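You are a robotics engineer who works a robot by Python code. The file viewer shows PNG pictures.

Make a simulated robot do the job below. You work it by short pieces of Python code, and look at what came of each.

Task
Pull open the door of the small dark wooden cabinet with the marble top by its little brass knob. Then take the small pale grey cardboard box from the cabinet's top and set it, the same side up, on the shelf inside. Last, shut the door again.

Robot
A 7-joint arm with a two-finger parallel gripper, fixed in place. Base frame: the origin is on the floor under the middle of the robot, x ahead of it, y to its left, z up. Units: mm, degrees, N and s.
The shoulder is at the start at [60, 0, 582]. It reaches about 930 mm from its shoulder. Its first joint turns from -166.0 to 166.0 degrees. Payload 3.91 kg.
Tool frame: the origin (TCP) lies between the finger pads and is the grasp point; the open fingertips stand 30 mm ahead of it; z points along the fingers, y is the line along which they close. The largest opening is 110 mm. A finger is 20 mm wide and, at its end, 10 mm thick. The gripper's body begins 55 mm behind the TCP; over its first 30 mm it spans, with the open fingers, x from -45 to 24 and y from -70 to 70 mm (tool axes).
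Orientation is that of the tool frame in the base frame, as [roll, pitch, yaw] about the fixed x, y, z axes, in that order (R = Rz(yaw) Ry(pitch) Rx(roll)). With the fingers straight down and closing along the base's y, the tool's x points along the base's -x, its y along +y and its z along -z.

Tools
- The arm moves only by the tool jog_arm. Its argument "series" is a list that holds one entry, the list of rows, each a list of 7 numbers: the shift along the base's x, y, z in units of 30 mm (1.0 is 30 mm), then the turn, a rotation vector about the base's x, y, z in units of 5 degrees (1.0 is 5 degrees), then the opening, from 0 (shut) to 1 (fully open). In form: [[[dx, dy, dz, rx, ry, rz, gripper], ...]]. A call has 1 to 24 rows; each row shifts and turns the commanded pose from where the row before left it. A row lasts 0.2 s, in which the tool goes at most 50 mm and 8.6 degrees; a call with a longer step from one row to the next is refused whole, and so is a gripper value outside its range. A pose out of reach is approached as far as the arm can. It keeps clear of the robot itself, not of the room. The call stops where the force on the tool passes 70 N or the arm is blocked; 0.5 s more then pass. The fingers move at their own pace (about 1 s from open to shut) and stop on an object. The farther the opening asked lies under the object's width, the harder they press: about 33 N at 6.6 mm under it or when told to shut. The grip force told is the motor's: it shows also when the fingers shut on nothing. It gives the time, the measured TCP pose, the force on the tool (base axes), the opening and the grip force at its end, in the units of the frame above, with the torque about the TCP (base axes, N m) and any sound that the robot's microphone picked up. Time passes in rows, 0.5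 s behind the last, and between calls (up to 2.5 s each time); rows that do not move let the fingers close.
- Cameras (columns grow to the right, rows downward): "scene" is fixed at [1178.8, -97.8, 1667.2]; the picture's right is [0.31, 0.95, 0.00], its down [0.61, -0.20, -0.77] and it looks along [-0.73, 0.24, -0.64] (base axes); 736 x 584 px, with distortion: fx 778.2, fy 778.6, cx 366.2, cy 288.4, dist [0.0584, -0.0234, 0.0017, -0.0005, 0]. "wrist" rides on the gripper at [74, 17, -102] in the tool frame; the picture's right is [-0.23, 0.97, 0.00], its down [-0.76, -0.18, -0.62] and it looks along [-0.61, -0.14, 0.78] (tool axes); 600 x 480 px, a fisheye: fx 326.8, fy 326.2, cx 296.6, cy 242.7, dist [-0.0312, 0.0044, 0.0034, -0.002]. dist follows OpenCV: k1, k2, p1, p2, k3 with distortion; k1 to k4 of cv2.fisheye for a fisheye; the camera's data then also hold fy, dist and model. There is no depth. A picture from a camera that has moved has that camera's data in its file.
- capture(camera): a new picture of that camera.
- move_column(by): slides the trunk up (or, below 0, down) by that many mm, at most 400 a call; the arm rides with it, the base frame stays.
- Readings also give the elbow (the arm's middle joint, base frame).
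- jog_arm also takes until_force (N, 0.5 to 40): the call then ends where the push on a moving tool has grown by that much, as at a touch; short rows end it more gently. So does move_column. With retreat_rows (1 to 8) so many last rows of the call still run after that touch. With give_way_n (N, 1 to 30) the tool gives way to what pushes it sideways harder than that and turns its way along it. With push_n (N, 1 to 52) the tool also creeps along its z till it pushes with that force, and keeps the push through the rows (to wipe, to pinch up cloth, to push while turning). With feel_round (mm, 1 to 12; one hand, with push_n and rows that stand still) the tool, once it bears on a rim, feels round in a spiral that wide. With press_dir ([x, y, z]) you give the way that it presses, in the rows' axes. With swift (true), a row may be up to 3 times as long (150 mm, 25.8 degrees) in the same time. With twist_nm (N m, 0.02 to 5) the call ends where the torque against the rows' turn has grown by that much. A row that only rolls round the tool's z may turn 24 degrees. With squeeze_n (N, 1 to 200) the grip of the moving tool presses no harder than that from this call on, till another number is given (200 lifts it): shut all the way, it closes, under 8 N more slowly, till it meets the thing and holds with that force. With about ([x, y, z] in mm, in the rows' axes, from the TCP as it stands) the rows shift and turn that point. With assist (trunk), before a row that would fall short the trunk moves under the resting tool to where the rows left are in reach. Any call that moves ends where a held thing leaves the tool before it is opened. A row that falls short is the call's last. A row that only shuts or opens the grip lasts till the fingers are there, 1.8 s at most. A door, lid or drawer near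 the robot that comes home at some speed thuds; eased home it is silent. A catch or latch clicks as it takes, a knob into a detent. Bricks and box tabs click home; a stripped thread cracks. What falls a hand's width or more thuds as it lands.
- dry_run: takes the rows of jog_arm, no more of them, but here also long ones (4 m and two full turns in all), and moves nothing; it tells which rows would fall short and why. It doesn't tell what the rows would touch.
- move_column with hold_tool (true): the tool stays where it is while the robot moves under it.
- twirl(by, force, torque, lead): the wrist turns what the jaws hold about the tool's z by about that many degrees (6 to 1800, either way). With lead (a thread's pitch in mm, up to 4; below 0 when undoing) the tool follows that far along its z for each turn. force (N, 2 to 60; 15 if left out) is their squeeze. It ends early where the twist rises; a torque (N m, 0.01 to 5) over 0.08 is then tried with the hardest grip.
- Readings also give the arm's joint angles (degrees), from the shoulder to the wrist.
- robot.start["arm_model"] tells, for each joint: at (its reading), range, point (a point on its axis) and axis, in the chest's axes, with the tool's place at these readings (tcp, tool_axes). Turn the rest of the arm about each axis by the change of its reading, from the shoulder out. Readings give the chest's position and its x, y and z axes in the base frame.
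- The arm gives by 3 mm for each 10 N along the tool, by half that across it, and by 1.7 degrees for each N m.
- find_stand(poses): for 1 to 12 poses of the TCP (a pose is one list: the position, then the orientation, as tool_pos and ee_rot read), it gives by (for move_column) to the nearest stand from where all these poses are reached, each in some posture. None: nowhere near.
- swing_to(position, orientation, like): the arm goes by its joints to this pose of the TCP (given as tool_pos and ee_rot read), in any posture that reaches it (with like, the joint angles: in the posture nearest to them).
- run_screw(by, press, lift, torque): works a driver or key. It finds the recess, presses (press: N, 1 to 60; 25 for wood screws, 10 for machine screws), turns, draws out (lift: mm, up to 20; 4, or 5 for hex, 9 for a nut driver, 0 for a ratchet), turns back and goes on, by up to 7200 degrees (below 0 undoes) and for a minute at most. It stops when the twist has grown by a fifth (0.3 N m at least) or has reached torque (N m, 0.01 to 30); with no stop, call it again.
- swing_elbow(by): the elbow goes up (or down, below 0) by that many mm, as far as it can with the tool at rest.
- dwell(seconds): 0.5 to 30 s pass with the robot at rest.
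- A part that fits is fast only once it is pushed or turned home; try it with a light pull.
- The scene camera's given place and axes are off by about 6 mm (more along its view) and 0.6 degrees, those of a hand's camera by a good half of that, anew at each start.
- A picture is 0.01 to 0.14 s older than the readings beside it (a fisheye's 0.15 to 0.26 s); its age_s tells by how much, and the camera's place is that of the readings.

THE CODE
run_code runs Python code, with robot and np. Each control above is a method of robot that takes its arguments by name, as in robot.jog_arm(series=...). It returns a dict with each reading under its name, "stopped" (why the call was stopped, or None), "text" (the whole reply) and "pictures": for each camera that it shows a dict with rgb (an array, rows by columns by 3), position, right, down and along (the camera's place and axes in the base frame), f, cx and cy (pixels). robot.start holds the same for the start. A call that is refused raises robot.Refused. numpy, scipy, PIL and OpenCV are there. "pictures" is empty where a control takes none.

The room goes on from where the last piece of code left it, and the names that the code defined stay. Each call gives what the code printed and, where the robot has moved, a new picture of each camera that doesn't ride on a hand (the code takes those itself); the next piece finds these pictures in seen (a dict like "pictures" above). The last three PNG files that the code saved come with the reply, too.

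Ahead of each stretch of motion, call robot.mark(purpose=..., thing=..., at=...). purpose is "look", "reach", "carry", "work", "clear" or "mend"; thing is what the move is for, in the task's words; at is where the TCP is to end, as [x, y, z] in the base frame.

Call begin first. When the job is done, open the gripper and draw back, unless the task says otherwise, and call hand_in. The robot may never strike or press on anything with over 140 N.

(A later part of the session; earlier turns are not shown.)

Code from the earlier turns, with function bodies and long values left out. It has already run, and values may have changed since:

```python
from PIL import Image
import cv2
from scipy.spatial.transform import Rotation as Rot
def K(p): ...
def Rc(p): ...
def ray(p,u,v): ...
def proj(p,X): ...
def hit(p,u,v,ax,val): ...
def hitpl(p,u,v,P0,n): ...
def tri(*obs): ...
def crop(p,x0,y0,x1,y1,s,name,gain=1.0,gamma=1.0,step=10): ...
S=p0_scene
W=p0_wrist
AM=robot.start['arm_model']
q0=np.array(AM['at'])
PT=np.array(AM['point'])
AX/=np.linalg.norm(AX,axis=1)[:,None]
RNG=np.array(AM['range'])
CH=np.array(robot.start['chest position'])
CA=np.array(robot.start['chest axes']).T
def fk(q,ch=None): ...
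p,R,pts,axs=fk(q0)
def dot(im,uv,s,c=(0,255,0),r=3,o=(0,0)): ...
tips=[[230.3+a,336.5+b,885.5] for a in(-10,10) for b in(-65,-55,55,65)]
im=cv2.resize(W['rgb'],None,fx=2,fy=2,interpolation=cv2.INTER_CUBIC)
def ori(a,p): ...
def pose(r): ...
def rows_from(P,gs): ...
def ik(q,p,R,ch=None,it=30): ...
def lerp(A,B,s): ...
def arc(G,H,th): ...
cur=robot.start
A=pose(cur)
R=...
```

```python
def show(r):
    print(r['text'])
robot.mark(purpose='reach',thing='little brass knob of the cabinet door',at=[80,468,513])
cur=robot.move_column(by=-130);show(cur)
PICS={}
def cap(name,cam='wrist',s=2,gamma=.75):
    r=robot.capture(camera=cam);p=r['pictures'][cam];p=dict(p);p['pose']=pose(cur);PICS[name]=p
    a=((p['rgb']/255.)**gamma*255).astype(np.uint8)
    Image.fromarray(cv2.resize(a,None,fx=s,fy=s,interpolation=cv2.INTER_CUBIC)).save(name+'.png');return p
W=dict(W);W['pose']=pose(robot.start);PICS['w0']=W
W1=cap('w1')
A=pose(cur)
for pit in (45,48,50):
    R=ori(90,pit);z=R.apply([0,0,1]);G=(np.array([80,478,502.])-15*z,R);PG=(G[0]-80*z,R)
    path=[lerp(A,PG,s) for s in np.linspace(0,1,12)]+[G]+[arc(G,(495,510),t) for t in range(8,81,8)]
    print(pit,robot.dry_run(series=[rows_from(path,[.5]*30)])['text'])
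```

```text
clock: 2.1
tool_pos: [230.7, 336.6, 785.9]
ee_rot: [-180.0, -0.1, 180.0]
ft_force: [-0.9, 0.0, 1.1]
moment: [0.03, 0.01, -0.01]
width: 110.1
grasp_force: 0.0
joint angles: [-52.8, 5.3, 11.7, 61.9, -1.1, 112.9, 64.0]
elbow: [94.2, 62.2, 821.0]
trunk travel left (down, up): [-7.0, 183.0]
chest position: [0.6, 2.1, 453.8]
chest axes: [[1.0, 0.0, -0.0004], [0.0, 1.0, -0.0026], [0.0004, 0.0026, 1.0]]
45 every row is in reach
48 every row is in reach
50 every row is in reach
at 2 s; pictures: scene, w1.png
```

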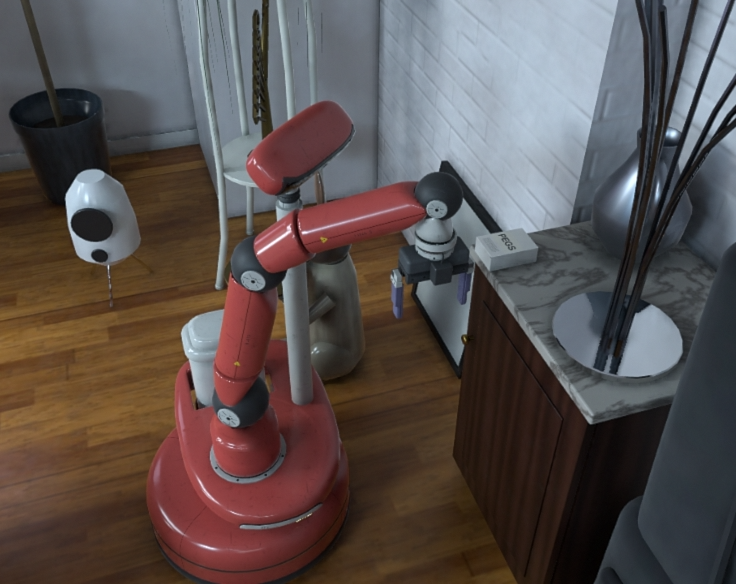

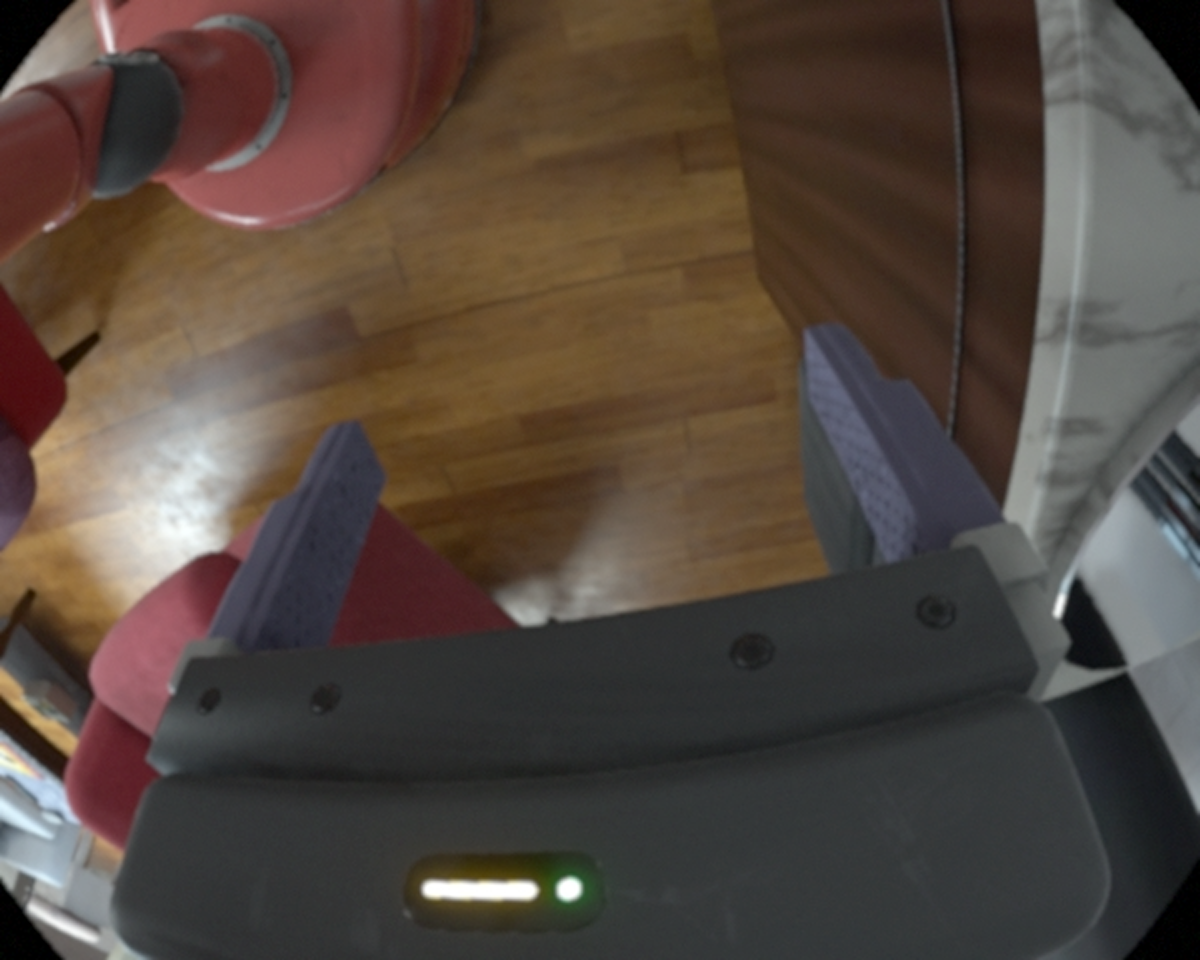

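```python
for y in (490,500,510):
    print(y,hit(W,432,120,1,y),hit(W1,480.5,120,1,y),hit(W,369,122,1,y),hit(W1,378.5,137,1,y))
print(tri((W,461,109),(W1,536,164)),tri((W,456,30),(W1,540,46)),tri((W,461,143),(W1,528,214)))
def ease(n,r=.25):
    t=(np.arange(n)+.5)/n;v=np.minimum(1,np.minimum(t,1-t)/r);return np.r_[0,np.cumsum(v)/v.sum()]
def line_rows(A,B,g0,g1,vmax=35,wmax=7.8,nmin=3):
    d=np.linalg.norm(B[0]-A[0]);w=np.degrees((B[1]*A[1].inv()).magnitude());n=nmin
    while True:
        s=ease(n);m=np.diff(s).max()
        if m*d<=vmax and m*w<=wmax:break
        n+=1
    return rows_from([lerp(A,B,x) for x in s],g0+(g1-g0)*s[1:])
PIT=48
R=ori(90,PIT);z=R.apply([0,0,1]);G=(np.array([84,478,506.])-15*z,R);PG=(G[0]-80*z,R)
rows=line_rows(pose(cur),PG,1,.5);print(len(rows))
cur=robot.jog_arm(series=[rows]);show(cur)
W2=cap('w2')
```

```text
490 [294.8 490.  645.4] [253.4 490.  643.6] [468.8 490.  120.6] [469.9 490.  118.7]
500 [304.8 500.  618.5] [260.3 500.  625.8] [491.4 500.   55.6] [492.5 500.   62.8]
510 [314.8 510.  591.5] [267.2 510.  608.1] [514.1 510.   -9.4] [515.2 510.    6.9]
(array([258.2, 495.2, 721. ]), [0.1, 0.1]) (array([177.6, 501.1, 712.1]), [0.4, 0.4]) (array([293.2, 490.1, 728.5]), [1.1, 1.1])
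17
clock: 6.7
tool_pos: [84.1, 413.4, 577.4]
ee_rot: [-179.9, 42.2, -90.1]
ft_force: [-0.6, 0.1, 0.0]
moment: [0.0, -0.01, 0.01]
width: 55.1
grasp_force: 0.1
joint angles: [-75.7, -14.9, 7.6, 126.9, 13.7, 26.4, -16.1]
elbow: [37.3, -58.6, 823.0]
joints allow a turn about the tool's z of: [210.0, -220.0]
trunk travel left (down, up): [-7.0, 183.0]
chest position: [0.2, 1.8, 453.7]
chest axes: [[1.0, 0.0, 0.0004], [0.0, 1.0, -0.002], [-0.0004, 0.002, 1.0]]
at 7 s; pictures: scene, w2.png
```

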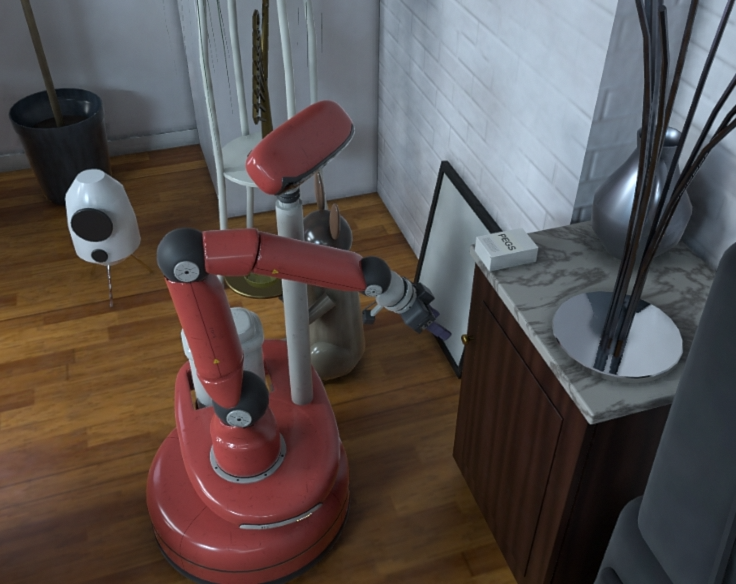

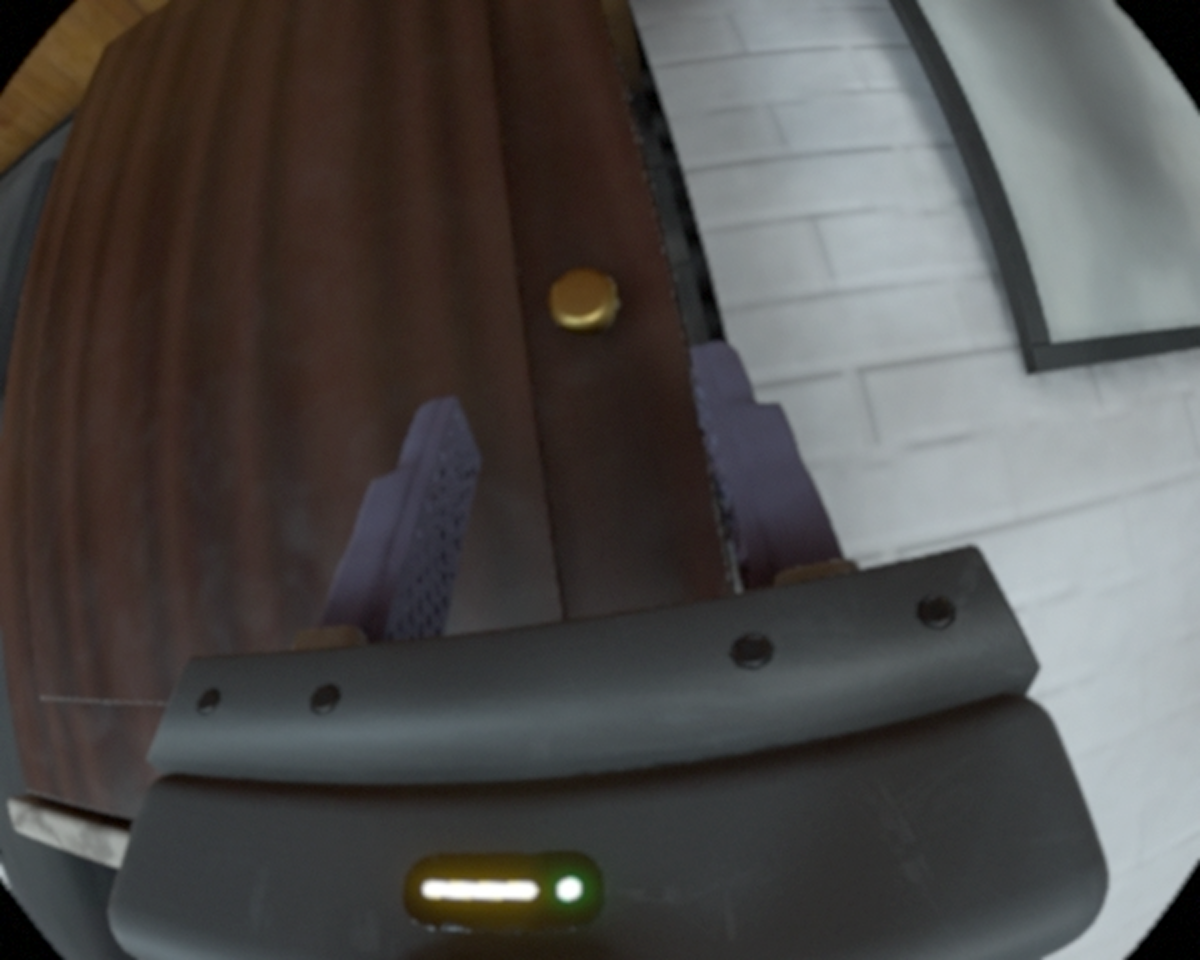

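```python
S2=cap('s2','scene')
crop(W2,190,120,400,260,6,'a.png',gamma=.65)
crop(S2,350,245,490,360,9,'b.png',gamma=.7)
a=np.hstack([W1['rgb'][150:270,140:220],W1['rgb'][150:270,385:465]])
crop({'rgb':a},0,0,160,120,8,'c.png',gamma=.65)
print(tri((S,464.5,339),(W2,291,149.5)))
print(tri((S,468.5,338),(W2,291,149.5)))
```

```text
(array([ 88.4, 477.7, 508.8]), [1.9, 1.9])
(array([ 88.2, 486.8, 506.2]), [0.2, 0.2])
at 7 s; pictures: a.png, b.png, c.png
```

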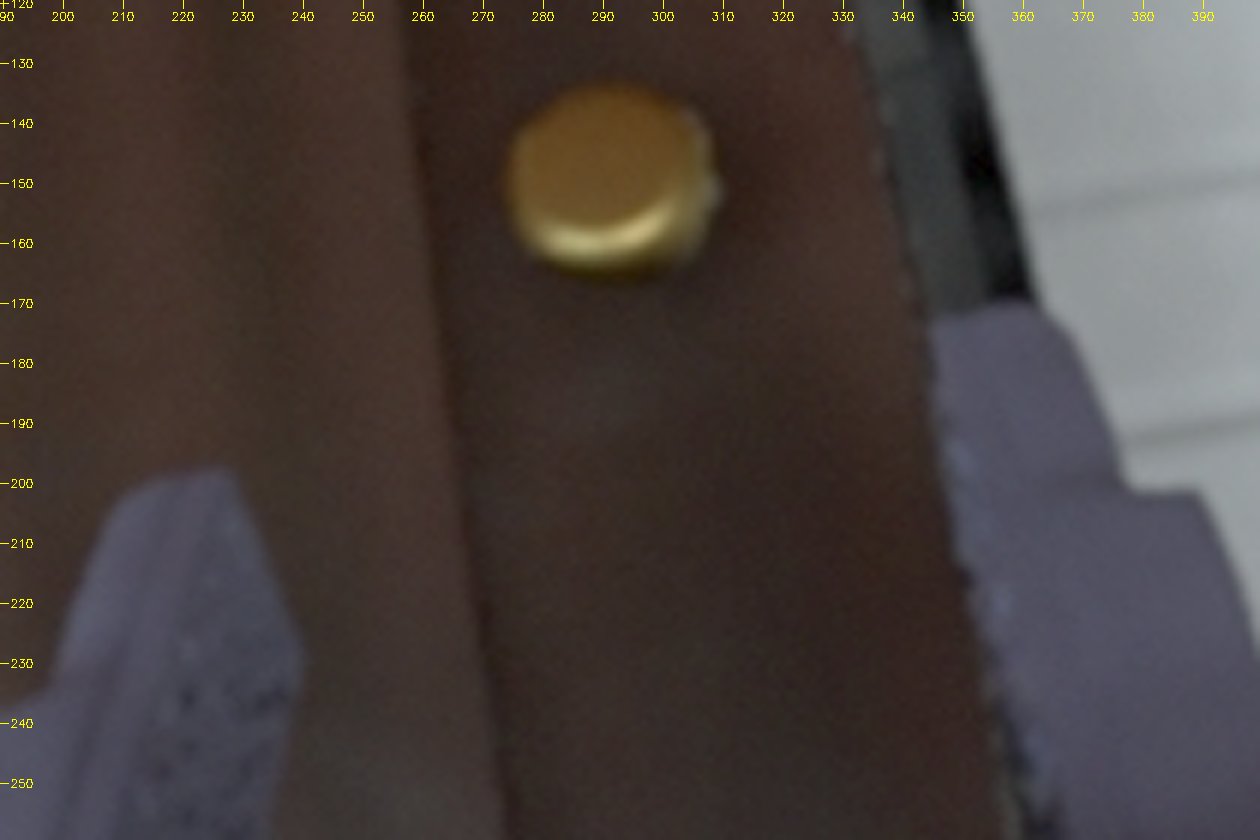

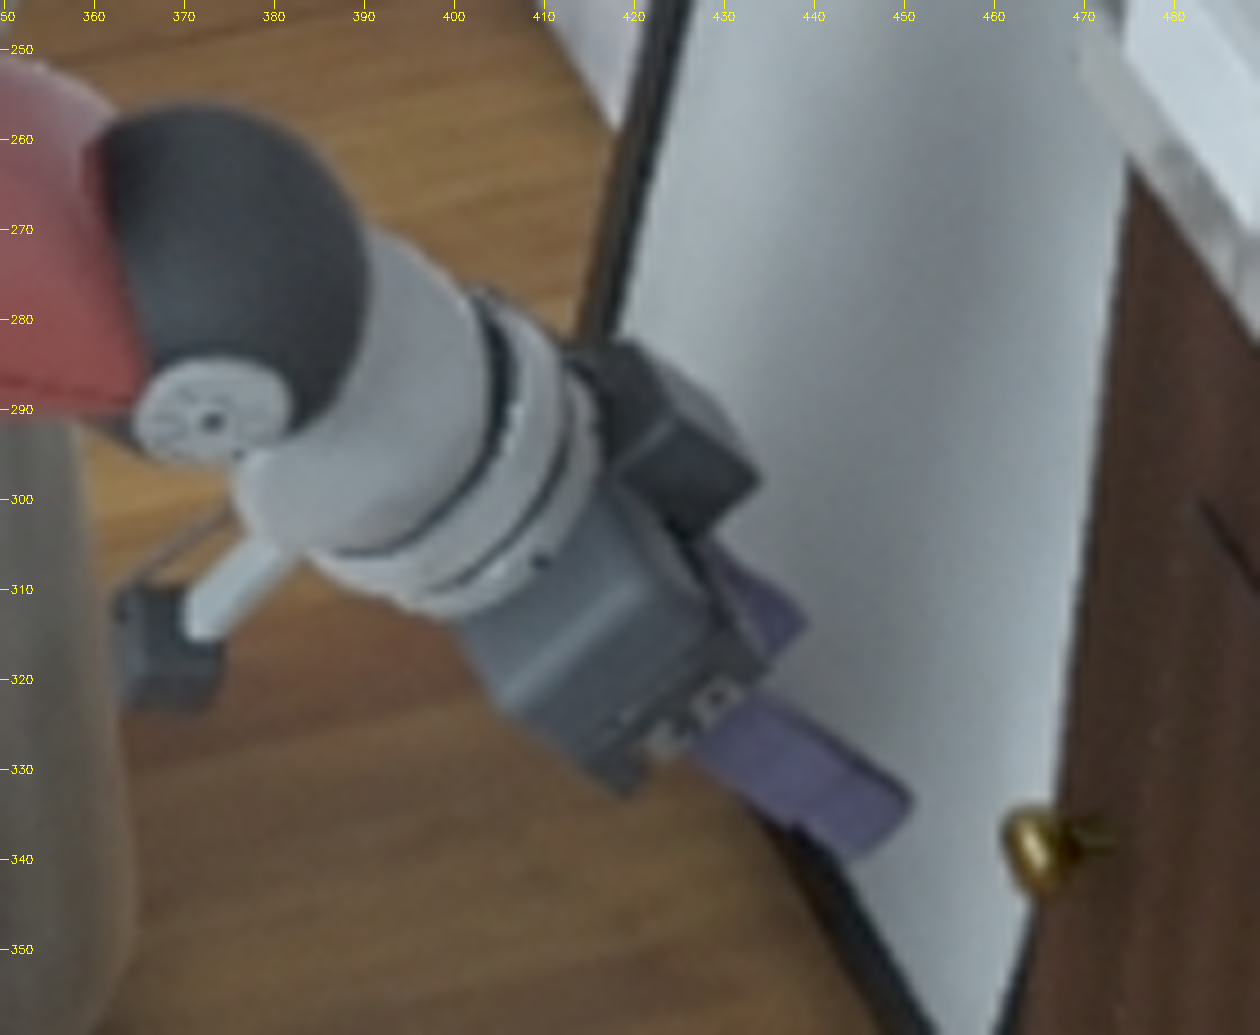

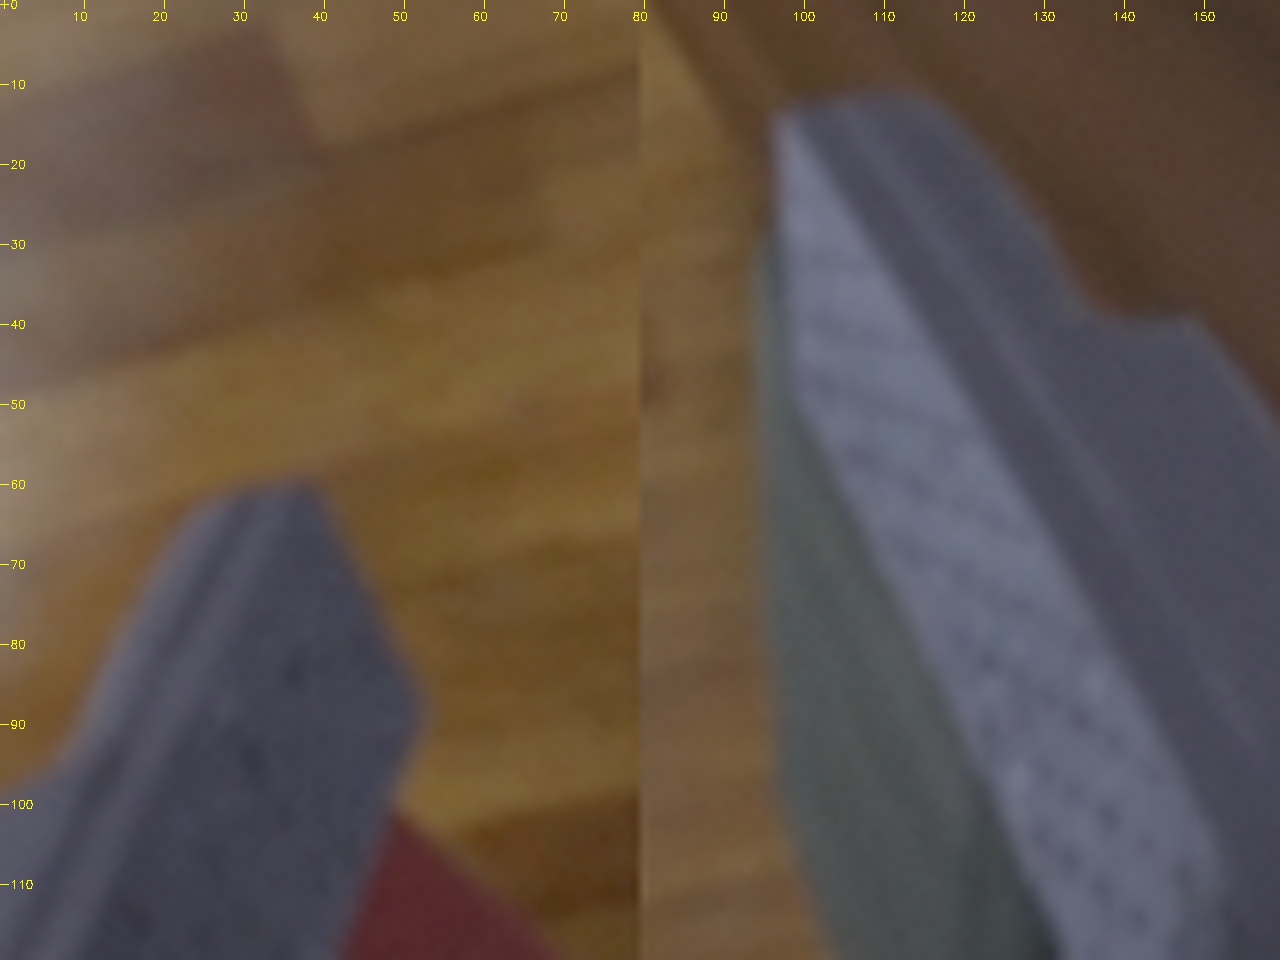

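```python
from scipy.optimize import least_squares
S=dict(S);S['pose']=pose(robot.start);PICS['s0']=S
def corr(p,x):
    q=dict(p);k=0 if p['model']=='fisheye' else 6
    R0=Rc(p);R1=R0@Rot.from_rotvec(x[k+3:k+6],degrees=True).as_matrix()
    q['position']=np.array(p['position'])+R0@x[k:k+3];q['right'],q['down'],q['along']=R1.T;return q
TOOLOBS=[('w1',(10,-55,30),(179,209),1),('w1',(-10,-55,30),(193.5,239),1),('w1',(10,55,30),(401.5,163),1),('w1',(-10,55,30),(403.7,199.5),1.5),
('w2',(10,-27.5,30),(227.5,196.7),1),('w2',(-10,-27.5,30),(240.5,229),1),('w2',(10,27.5,30),(344,171.8),1),
('s2',(-10,27.5,30),(439.3,313.7),.8),('s2',(-10,-27.5,30),(450.5,332),1),('s2',(10,-37.5,30),(444,340.5),1),('s2',(0,0,-205),(372.2,274.5),1.5),
('s0',(0,0,-205),(444.3,120.7),1.2),('s0',(10,55,30),(463,239.3),1),('s0',(-10,55,30),(467,245.8),1),('s0',(-10,-55,30),(404.5,258.8),1)]
FE={'knob':[('s0',464.8,339,.6),('w2',291.3,150,1)],
'pTR':[('s0',562.5,418.5,.8),('w2',20.5,348,1.5)],
'dBR':[('w0',369,122,1.5),('w1',378.5,137,1.5),('w2',53.5,22.5,1.5)],
'mR':[('s0',589,424,1),('w2',4,400,2)],
'v1':[('s0',517.5,309,1.5),('w0',461,109,2.5),('w1',536,164,4)],
'v2':[('s0',528,322,1.5),('w0',461,143,2.5),('w1',528,214,4)],
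'v3':[('s0',540.5,298.5,1),('w0',506,93,2)]}
def bundle(verbose=True):
    names=list(FE);x0=np.r_[np.zeros(12),np.concatenate([tri(*[(PICS[o[0]],o[1],o[2]) for o in FE[n]])[0] for n in names])]
    def res(x):
        C={k:corr(p,x) for k,p in PICS.items()};r=[x[0:3]/3.5,x[3:6]/.35,x[6:9]/[5,5,9],x[9:12]/.5]
        for k,t,uv,sg in TOOLOBS:
            P,R=PICS[k]['pose'];r.append((proj(C[k],P+R.apply(t))[0]-uv)/sg)
        for i,n in enumerate(names):
            for k,u,v,sg in FE[n]: r.append((proj(C[k],x[12+3*i:15+3*i])[0]-[u,v])/sg)
        return np.concatenate(r)
    so=least_squares(res,x0,loss='soft_l1',f_scale=2);x=so.x;cov=np.linalg.inv(so.jac.T@so.jac);sd=np.sqrt(np.diag(cov))
    if verbose:
        print(np.round(x[:12],2).tolist());print(so.fun[12:])
        for i,n in enumerate(names):print(n,x[12+3*i:15+3*i],sd[12+3*i:15+3*i])
    return x[:12],{n:x[12+3*i:15+3*i] for i,n in enumerate(names)}
XC,FP=bundle()
Sc=corr(S,XC)
for y in (505,510):
    for n,uv in dict(dTL=(482.5,299.5),dTR=(562.5,418.5),dBR=(524.5,576),knobbase=(471.5,338),cabL=(475,263),cabBL=(453,456),cabR=(587,424),cabR2=(543,583)).items():
        print(n,hit(Sc,*uv,1,y))
    print([hit(corr(W2,XC),*uv,1,y) for uv in [(300,0),(337,150),(365,290),(260,150)]])
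```

```text
[2.09, -4.24, -4.86, 0.08, 0.55, 0.03, 0.6, -1.6, 1.23, -0.05, 0.34, -0.22]
[ 1.7 -2.   2.2 -1.3  1.9 -1.7  1.2 -1.3 -1.7  1.5 -1.7  1.8 -4.   2.6
  0.7  0.6 -0.6 -0.9  0.6 -0.1 -0.9  0.6 -0.1 -0.1 -0.7 -0.1  0.1  0.2
  0.8 -0.5 -0.   0.2  0.1  0.1 -0.1  0.1  0.2  0.1  0.1  0.4 -0.1 -0.4
 -0.   0.   0.1 -0.3 -0.5 -0.2 -0.3  0.3  0.   0.   0.4  0.  -0.7  0.4
  0.4  0.6  0.5 -0.5  0.2 -0.2 -0.4 -0. ]
knob [ 83.7 492.6 498.4] [0.8 1.9 1.3]
pTR [436.8 509.1 626.6] [2.5 2.3 2.3]
dBR [487.5 513.2  58. ] [ 9.3  7.7 15.8]
mR [510.4 502.3 699.1] [3.3 2.9 3.3]
v1 [251.5 501.4 724.1] [1.9 2.5 3.1]
v2 [290.4 501.2 725.7] [2.1 2.5 3. ]
v3 [236.7 557.1 724.1] [2.1 2.5 2.9]
dTL [115.1 505.  634.6]
dTR [441.9 505.  634.2]
dBR [445.1 505.  134.7]
knobbase [ 90.2 505.  504.2]
cabL [ 65.  505.  691.1]
cabBL [ 72.1 505.   77.7]
cabR [502.9 505.  689. ]
cabR2 [504.1 505.  206.9]
[array([ 49.7, 505. , 315.8]), array([ 51.9, 505. , 499.5]), array([ 51.5, 505. , 601.7]), array([108.6, 505. , 486.3])]
dTL [106.3 510.  626. ]
dTR [435.8 510.  625.6]
dBR [439.  510.  121.9]
knobbase [ 81.2 510.  494.5]
cabL [ 55.7 510.  683. ]
cabBL [ 63.  510.   64.5]
cabR [497.3 510.  680.9]
cabR2 [498.5 510.  194.8]
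[array([ 49.4, 510. , 309.3]), array([ 51.7, 510. , 497.2]), array([ 51.3, 510. , 601.7]), array([109.7, 510. , 483.7])]
at 7 s; pictures: none, as the robot has not moved
```

```python
rel=[]
for k in ('w0','w1','w2'):
    p=PICS[k];P,R=p['pose'];t=R.inv().apply(p['position']-P);Rr=R.inv()*Rot.from_matrix(Rc(p));rel.append((t,Rr));print(t,np.round(Rr.as_matrix().T,3).tolist())
tc=np.mean([r[0] for r in rel]+[[74,17,-102]]*3,axis=0);Rcam=Rot.concatenate([r[1] for r in rel]).mean()
def tool_from_cam(p):
    R=Rot.from_matrix(Rc(p))*Rcam.inv();return np.array(p['position'])-R.apply(tc),R
for k in ('w0','w1','w2'): PICS[k]['pose']=tool_from_cam(PICS[k]);print(PICS[k]['pose'][0])
PICS['s0']['pose']=PICS['w0']['pose'];PICS['s2']['pose']=PICS['w2']['pose']
XC,FP=bundle()
P,R=PICS['w2']['pose'];print(R.inv().apply(FP['knob']-P))
Wc=corr(W2,XC);print(np.linalg.norm(hit(Wc,274,150,1,FP['knob'][1])-hit(Wc,309,150,1,FP['knob'][1])))
```

```text
[  73.7   15.8 -101.8] [[-0.228, 0.974, 0.004], [-0.761, -0.176, -0.624], [-0.607, -0.145, 0.781]]
[  72.5   15.7 -102.1] [[-0.228, 0.974, 0.001], [-0.761, -0.177, -0.624], [-0.608, -0.143, 0.781]]
[  73.   18. -102.] [[-0.225, 0.974, -0.001], [-0.763, -0.178, -0.621], [-0.605, -0.139, 0.784]]
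[230.2 335.2 915.4]
[231.9 335.5 786.1]
[ 82.4 413.7 577.5]
[3.38, -3.65, -3.5, 0.13, 0.23, 0.02, -0.79, -0.31, 4.13, 0.01, 0.37, -0.21]
[-0.7 -0.4 -0.   0.2 -0.  -0.5  0.1 -0.3  0.6 -0.3  0.7  0.4 -0.7  0.6
  0.9  0.3 -0.4 -1.2  0.9 -0.3 -0.6  0.4  0.  -0.3 -0.9  0.2 -0.1  0.5
  0.5 -0.4 -0.1  0.2  0.1  0.1 -0.1  0.1  0.2  0.1  0.3  0.3  0.  -0.5
 -0.3 -0.1  0.1 -0.3 -0.5 -0.3 -0.4  0.3  0.  -0.1  0.5  0.1 -0.8  0.5
  0.4  0.5  0.6 -0.4  0.1 -0.1 -0.2 -0. ]
knob [ 83.7 491.6 499.8] [0.7 1.9 1.2]
pTR [435.7 508.  627. ] [2.4 2.1 2.1]
dBR [484.5 508.6  63.7] [ 8.9  6.7 14.7]
mR [509.4 501.1 699.4] [3.2 2.7 3.1]
v1 [251.9 499.5 725.2] [1.9 2.4 3. ]
v2 [290.5 499.3 726.5] [2.1 2.5 2.9]
v3 [237.5 554.9 725.6] [2.  2.4 2.9]
[ -5.7  -1.3 109.8]
24.79939130158563
at 7 s; pictures: none, as the robot has not moved
```

```python
R=ori(90,PIT);z=R.apply([0,0,1]);G=(FP['knob']-19*z,R)
robot.mark(purpose='reach',thing='little brass knob of the cabinet door',at=G[0].round(1).tolist())
CMD=PG
T=(G[0]-16*z,R)
cur=robot.jog_arm(series=[line_rows(CMD,T,.5,.42,vmax=20)]);show(cur);CMD=T;print(T[0])
W3=cap('w3');W3['pose']=tool_from_cam(W3);S3=cap('s3','scene');S3['pose']=W3['pose'];print(W3['pose'][0])
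crop(W3,190,120,400,290,5,'a.png',gamma=.65)
crop(S3,400,290,500,370,12,'b.png',gamma=.7)
print(proj(corr(W3,XC),FP['knob']))
```

```text
clock: 8.0
tool_pos: [82.8, 468.2, 526.1]
ee_rot: [-179.7, 41.8, -89.8]
ft_force: [-0.1, -0.2, -0.6]
moment: [0.04, -0.01, -0.03]
width: 46.3
grasp_force: 0.1
joint angles: [-74.9, -3.4, 10.8, 124.9, 11.2, 16.9, -13.6]
elbow: [57.1, 18.1, 831.2]
joints allow a turn about the tool's z of: [190.0, -160.0]
trunk travel left (down, up): [-7.0, 183.0]
chest position: [0.3, 2.1, 453.8]
chest axes: [[1.0, 0.0, 0.0003], [0.0, 1.0, -0.0026], [-0.0003, 0.0026, 1.0]]
[ 83.7 468.1 525.8]
[ 82.5 466.8 526. ]
[[287.6 197.7]]
at 8 s; pictures: scene, s3.png, a.png, b.png
```

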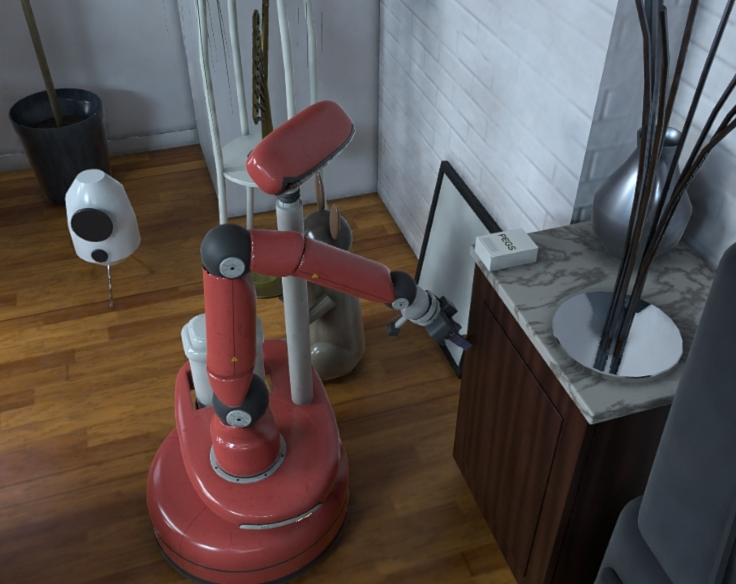

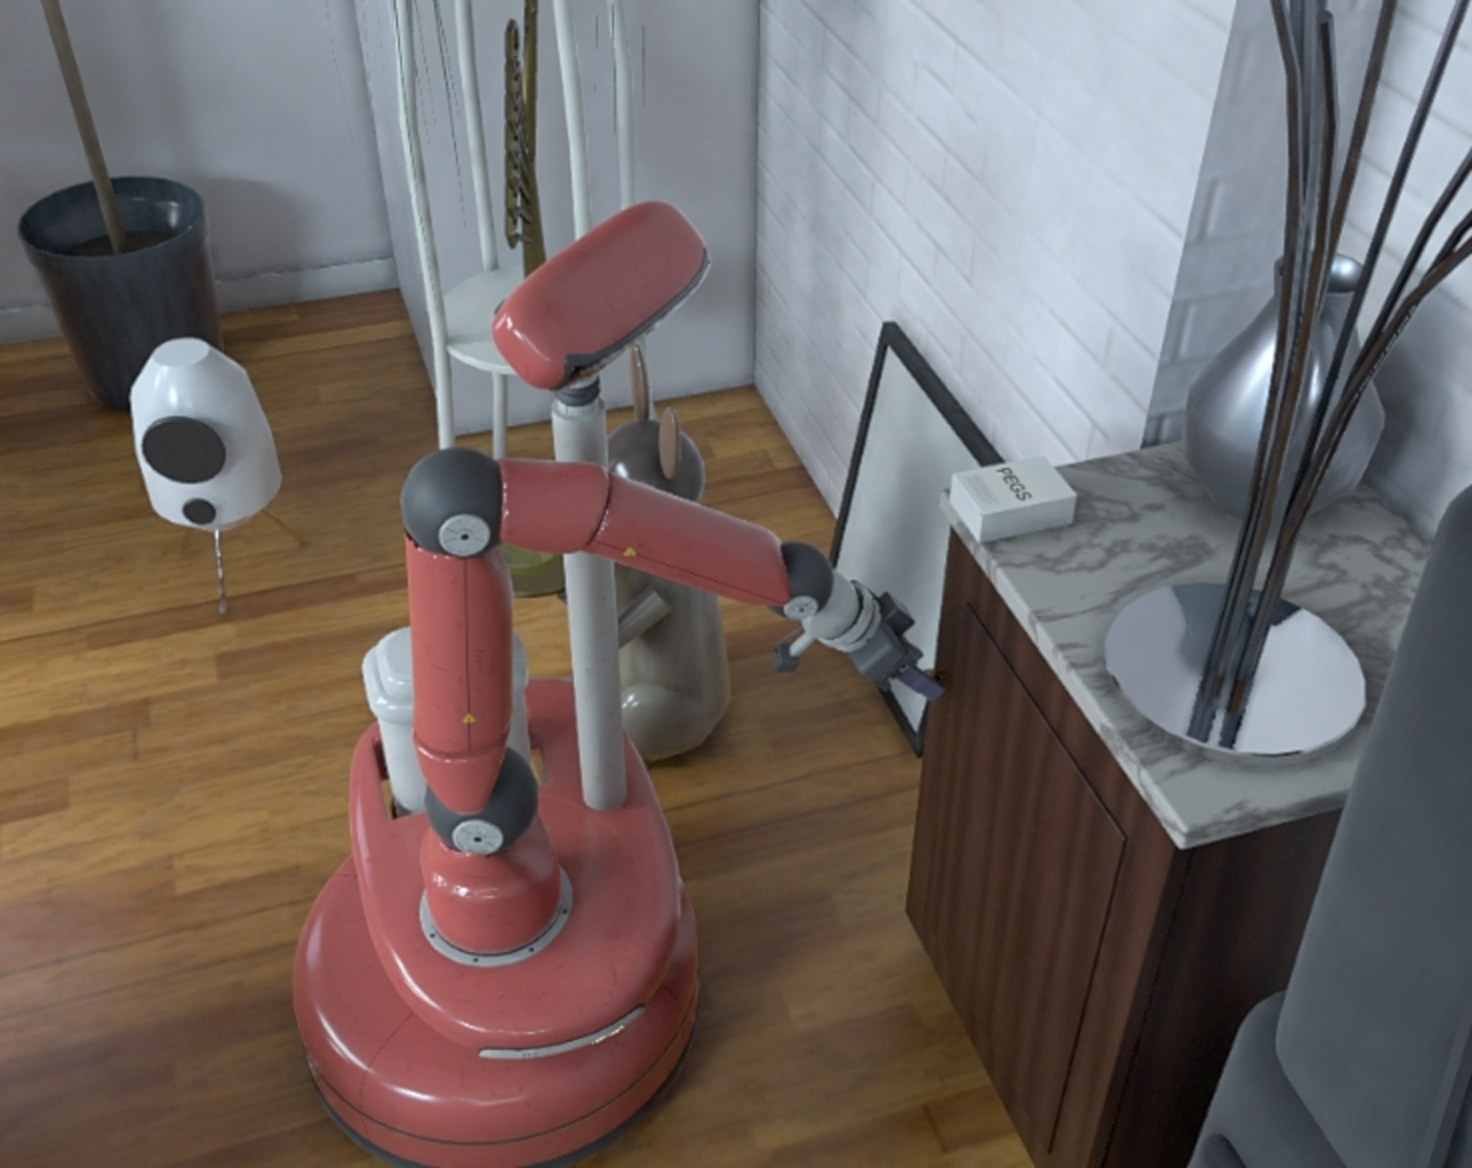

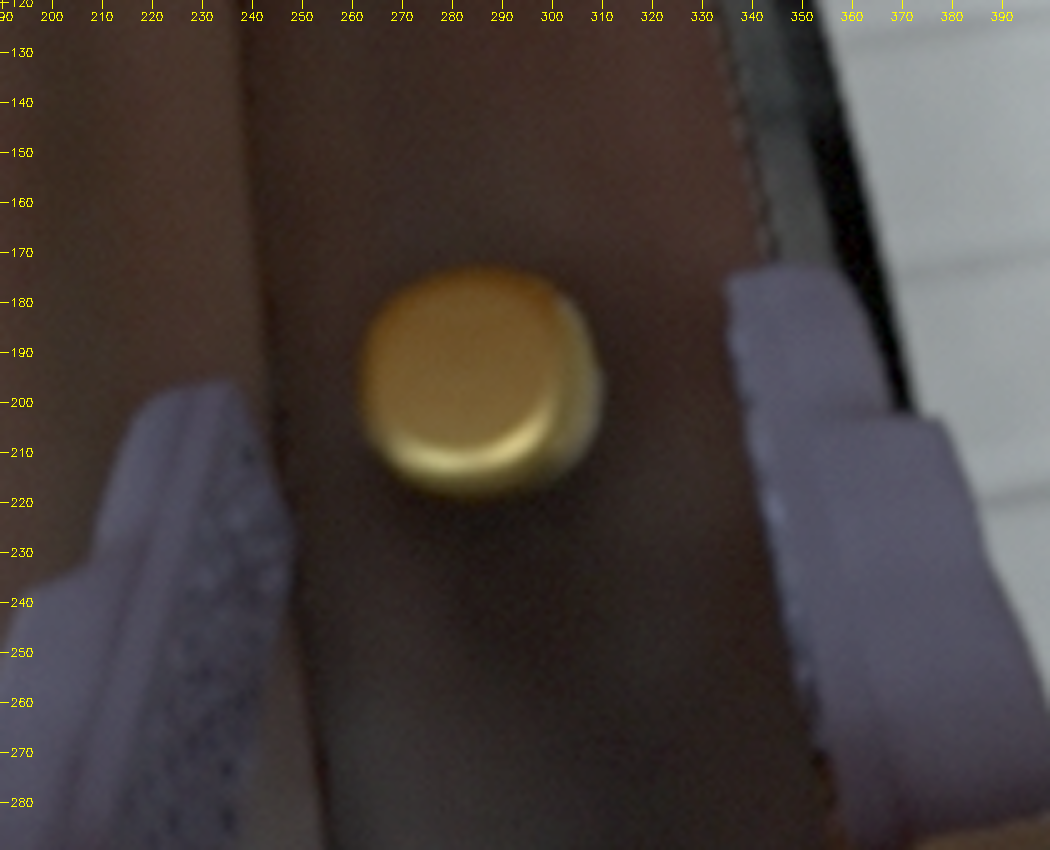

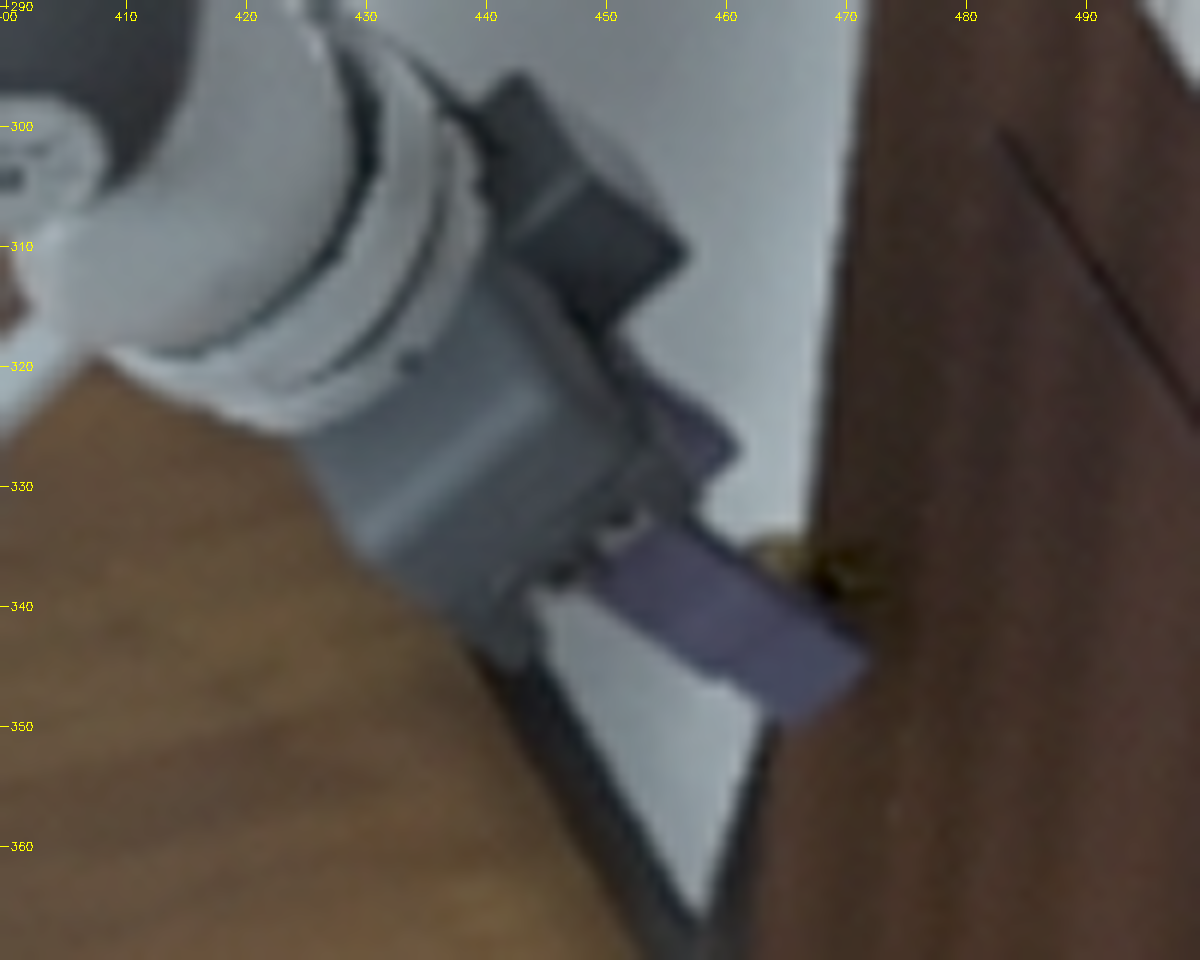

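```python
FE['knob'].append(('w3',285.8,196,1.2))
TOOLOBS+=[('s3',(-10,23.1,30),(461.5,327),.8),('s3',(10,-33.1,30),(465.5,351),1)]
XC,FP=bundle(False);print(FP)
P,R_=W3['pose'];kt=R_.inv().apply(FP['knob']-P);print(kt)
d=R_.apply(kt-[-.5,0,19.5]);print(d)
T=(CMD[0]+d,R)
cur=robot.jog_arm(series=[line_rows(CMD,T,.42,.36,vmax=5)],until_force=5);show(cur);CMD=T
if not cur['stopped']:
    cur=robot.jog_arm(series=[[[0,0,0,0,0,0,0]]]);show(cur)
W4=cap('w4');S4=cap('s4','scene')
crop(W4,190,120,400,290,5,'a.png',gamma=.65)
crop(S4,400,290,500,370,12,'b.png',gamma=.7)
crop(S4,520,400,640,584,6,'c.png',gain=3,gamma=.7)
```

```text
{'knob': array([ 84.2, 491.8, 499. ]), 'pTR': array([436.3, 507.8, 627.1]), 'dBR': array([482.5, 506.5,  66.6]), 'mR': array([510. , 500.8, 699.6]), 'v1': array([252. , 499.5, 724.8]), 'v2': array([290.6, 499.4, 726.1]), 'v3': array([237.5, 555.1, 725. ])}
[-0.6 -1.6 36.8]
[  1.6  11.6 -12.8]
clock: 9.9
tool_pos: [85.6, 478.8, 513.1]
ee_rot: [179.6, 41.9, -90.3]
ft_force: [0.2, -2.3, -0.3]
moment: [-0.03, -0.01, -0.02]
width: 40.2
grasp_force: 0.0
joint angles: [-74.9, -0.8, 10.7, 124.6, 12.6, 14.8, -15.0]
elbow: [60.3, 32.1, 826.7]
joints allow a turn about the tool's z of: [180.0, -160.0]
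trunk travel left (down, up): [-8.0, 182.0]
chest position: [0.3, 2.0, 453.7]
chest axes: [[1.0, 0.0, 0.0003], [0.0, 1.0, -0.0026], [-0.0003, 0.0026, 1.0]]
stopped in row 5: the force on the tool changed by as much as was asked; the commanded pose now lies on the row's line, as far along as the tool got
at 10 s; pictures: scene, a.png, b.png, c.png
```

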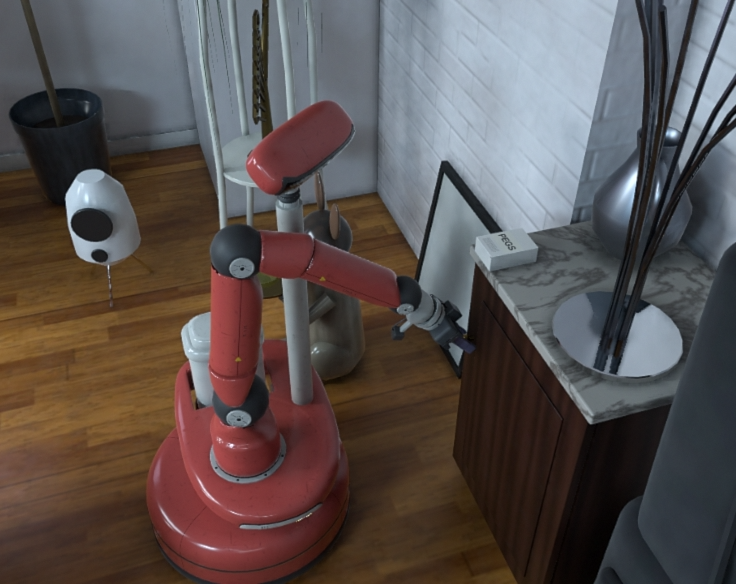

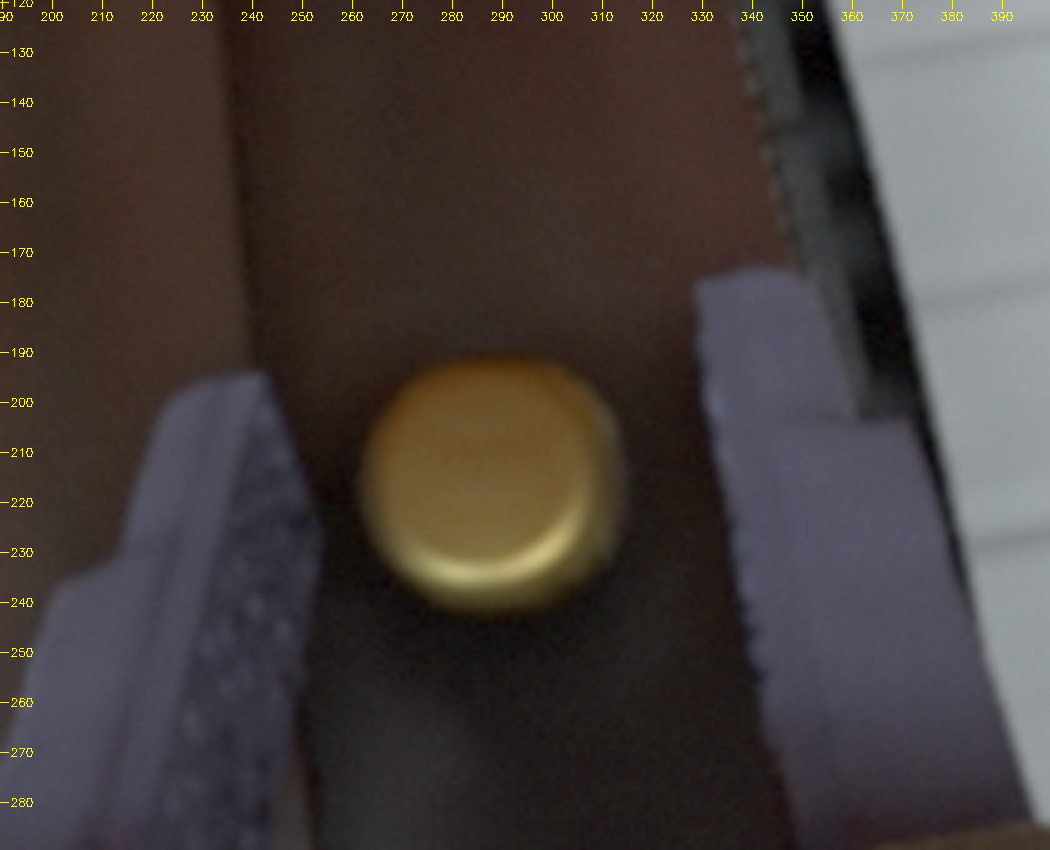

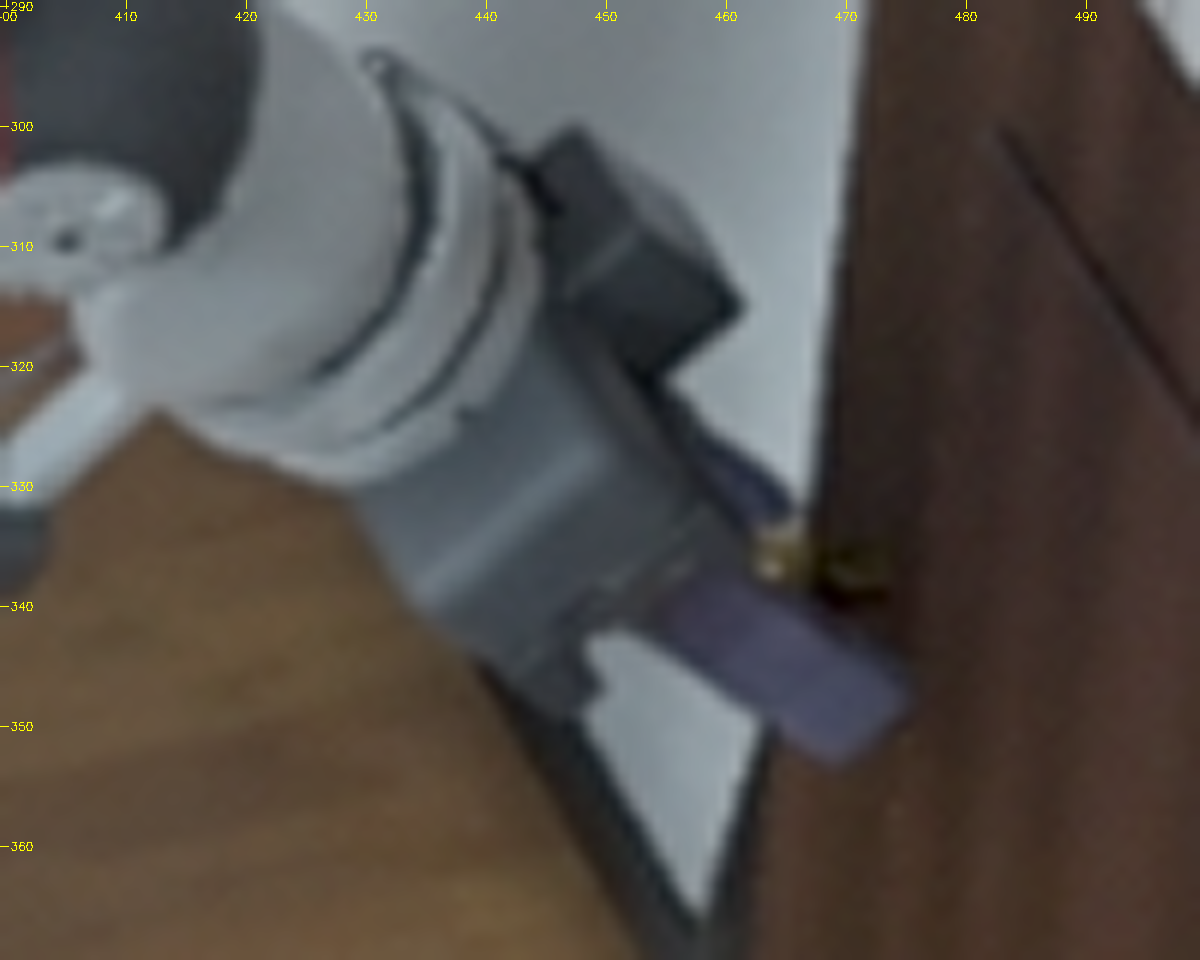

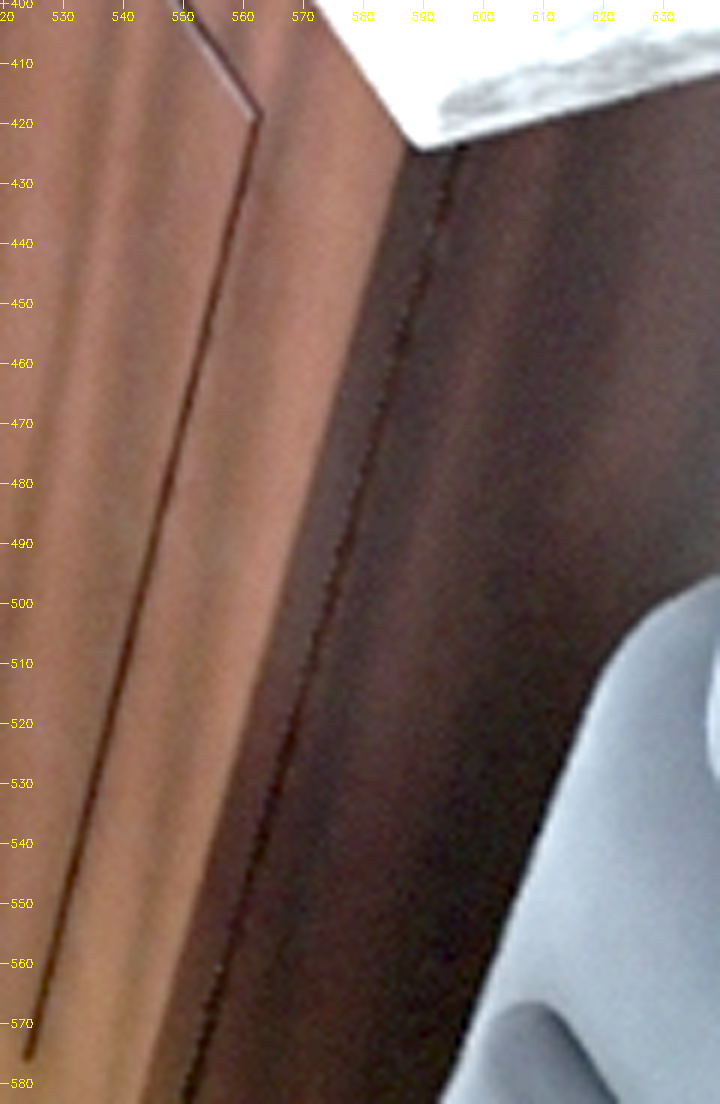

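```python
cur=robot.jog_arm(series=[[[0,-1.5/30,0,0,0,0,.3],[0,0,0,0,0,0,0]]]);show(cur)
Sc=corr(S4,XC)
print(hit(Sc,587,425,1,507),hit(Sc,543,583,1,507),hit(Sc,596,424,0,501),hit(Sc,550.5,583,0,501))
im=cv2.resize(((S4['rgb']/255.)**.7*255).astype(np.uint8),None,fx=4,fy=4,interpolation=cv2.INTER_CUBIC)
t=np.radians(np.arange(0,91,2))
for zz,c in ((65,(0,255,0)),(150,(255,255,0)),(250,(0,255,255))):
    dot(im,proj(Sc,np.c_[501-450*np.cos(t),508-450*np.sin(t),0*t+zz]),4,c,2)
Image.fromarray(im[340*4:,130*4:480*4]).save('a.png')
im=cv2.resize(((W1['rgb']/255.)**.7*255).astype(np.uint8),None,fx=3,fy=3,interpolation=cv2.INTER_CUBIC)
for zz,c in ((65,(0,255,0)),(150,(255,255,0)),(250,(0,255,255))):
    dot(im,proj(corr(W1,XC),np.c_[501-450*np.cos(t),508-450*np.sin(t),0*t+zz]),3,c,2)
Image.fromarray(im[:200*3,:400*3]).save('b.png')
```

```text
clock: 10.5
tool_pos: [83.8, 477.7, 514.3]
ee_rot: [179.8, 42.2, -90.2]
ft_force: [1.4, 0.1, 1.4]
moment: [0.02, -0.04, -0.01]
width: 23.7
grasp_force: 33.1
joint angles: [-74.9, -1.1, 10.7, 125.0, 12.9, 14.2, -15.5]
elbow: [61.9, 33.0, 829.3]
joints allow a turn about the tool's z of: [190.0, -160.0]
trunk travel left (down, up): [-8.0, 182.0]
chest position: [0.3, 2.1, 453.8]
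chest axes: [[1.0, -0.0001, 0.0002], [0.0001, 1.0, -0.0026], [-0.0002, 0.0026, 1.0]]
[499.2 507.  682. ] [499.7 507.  200. ] [501.  522.6 681. ] [501.  524.3 192.9]
at 11 s; pictures: scene, a.png, b.png
```

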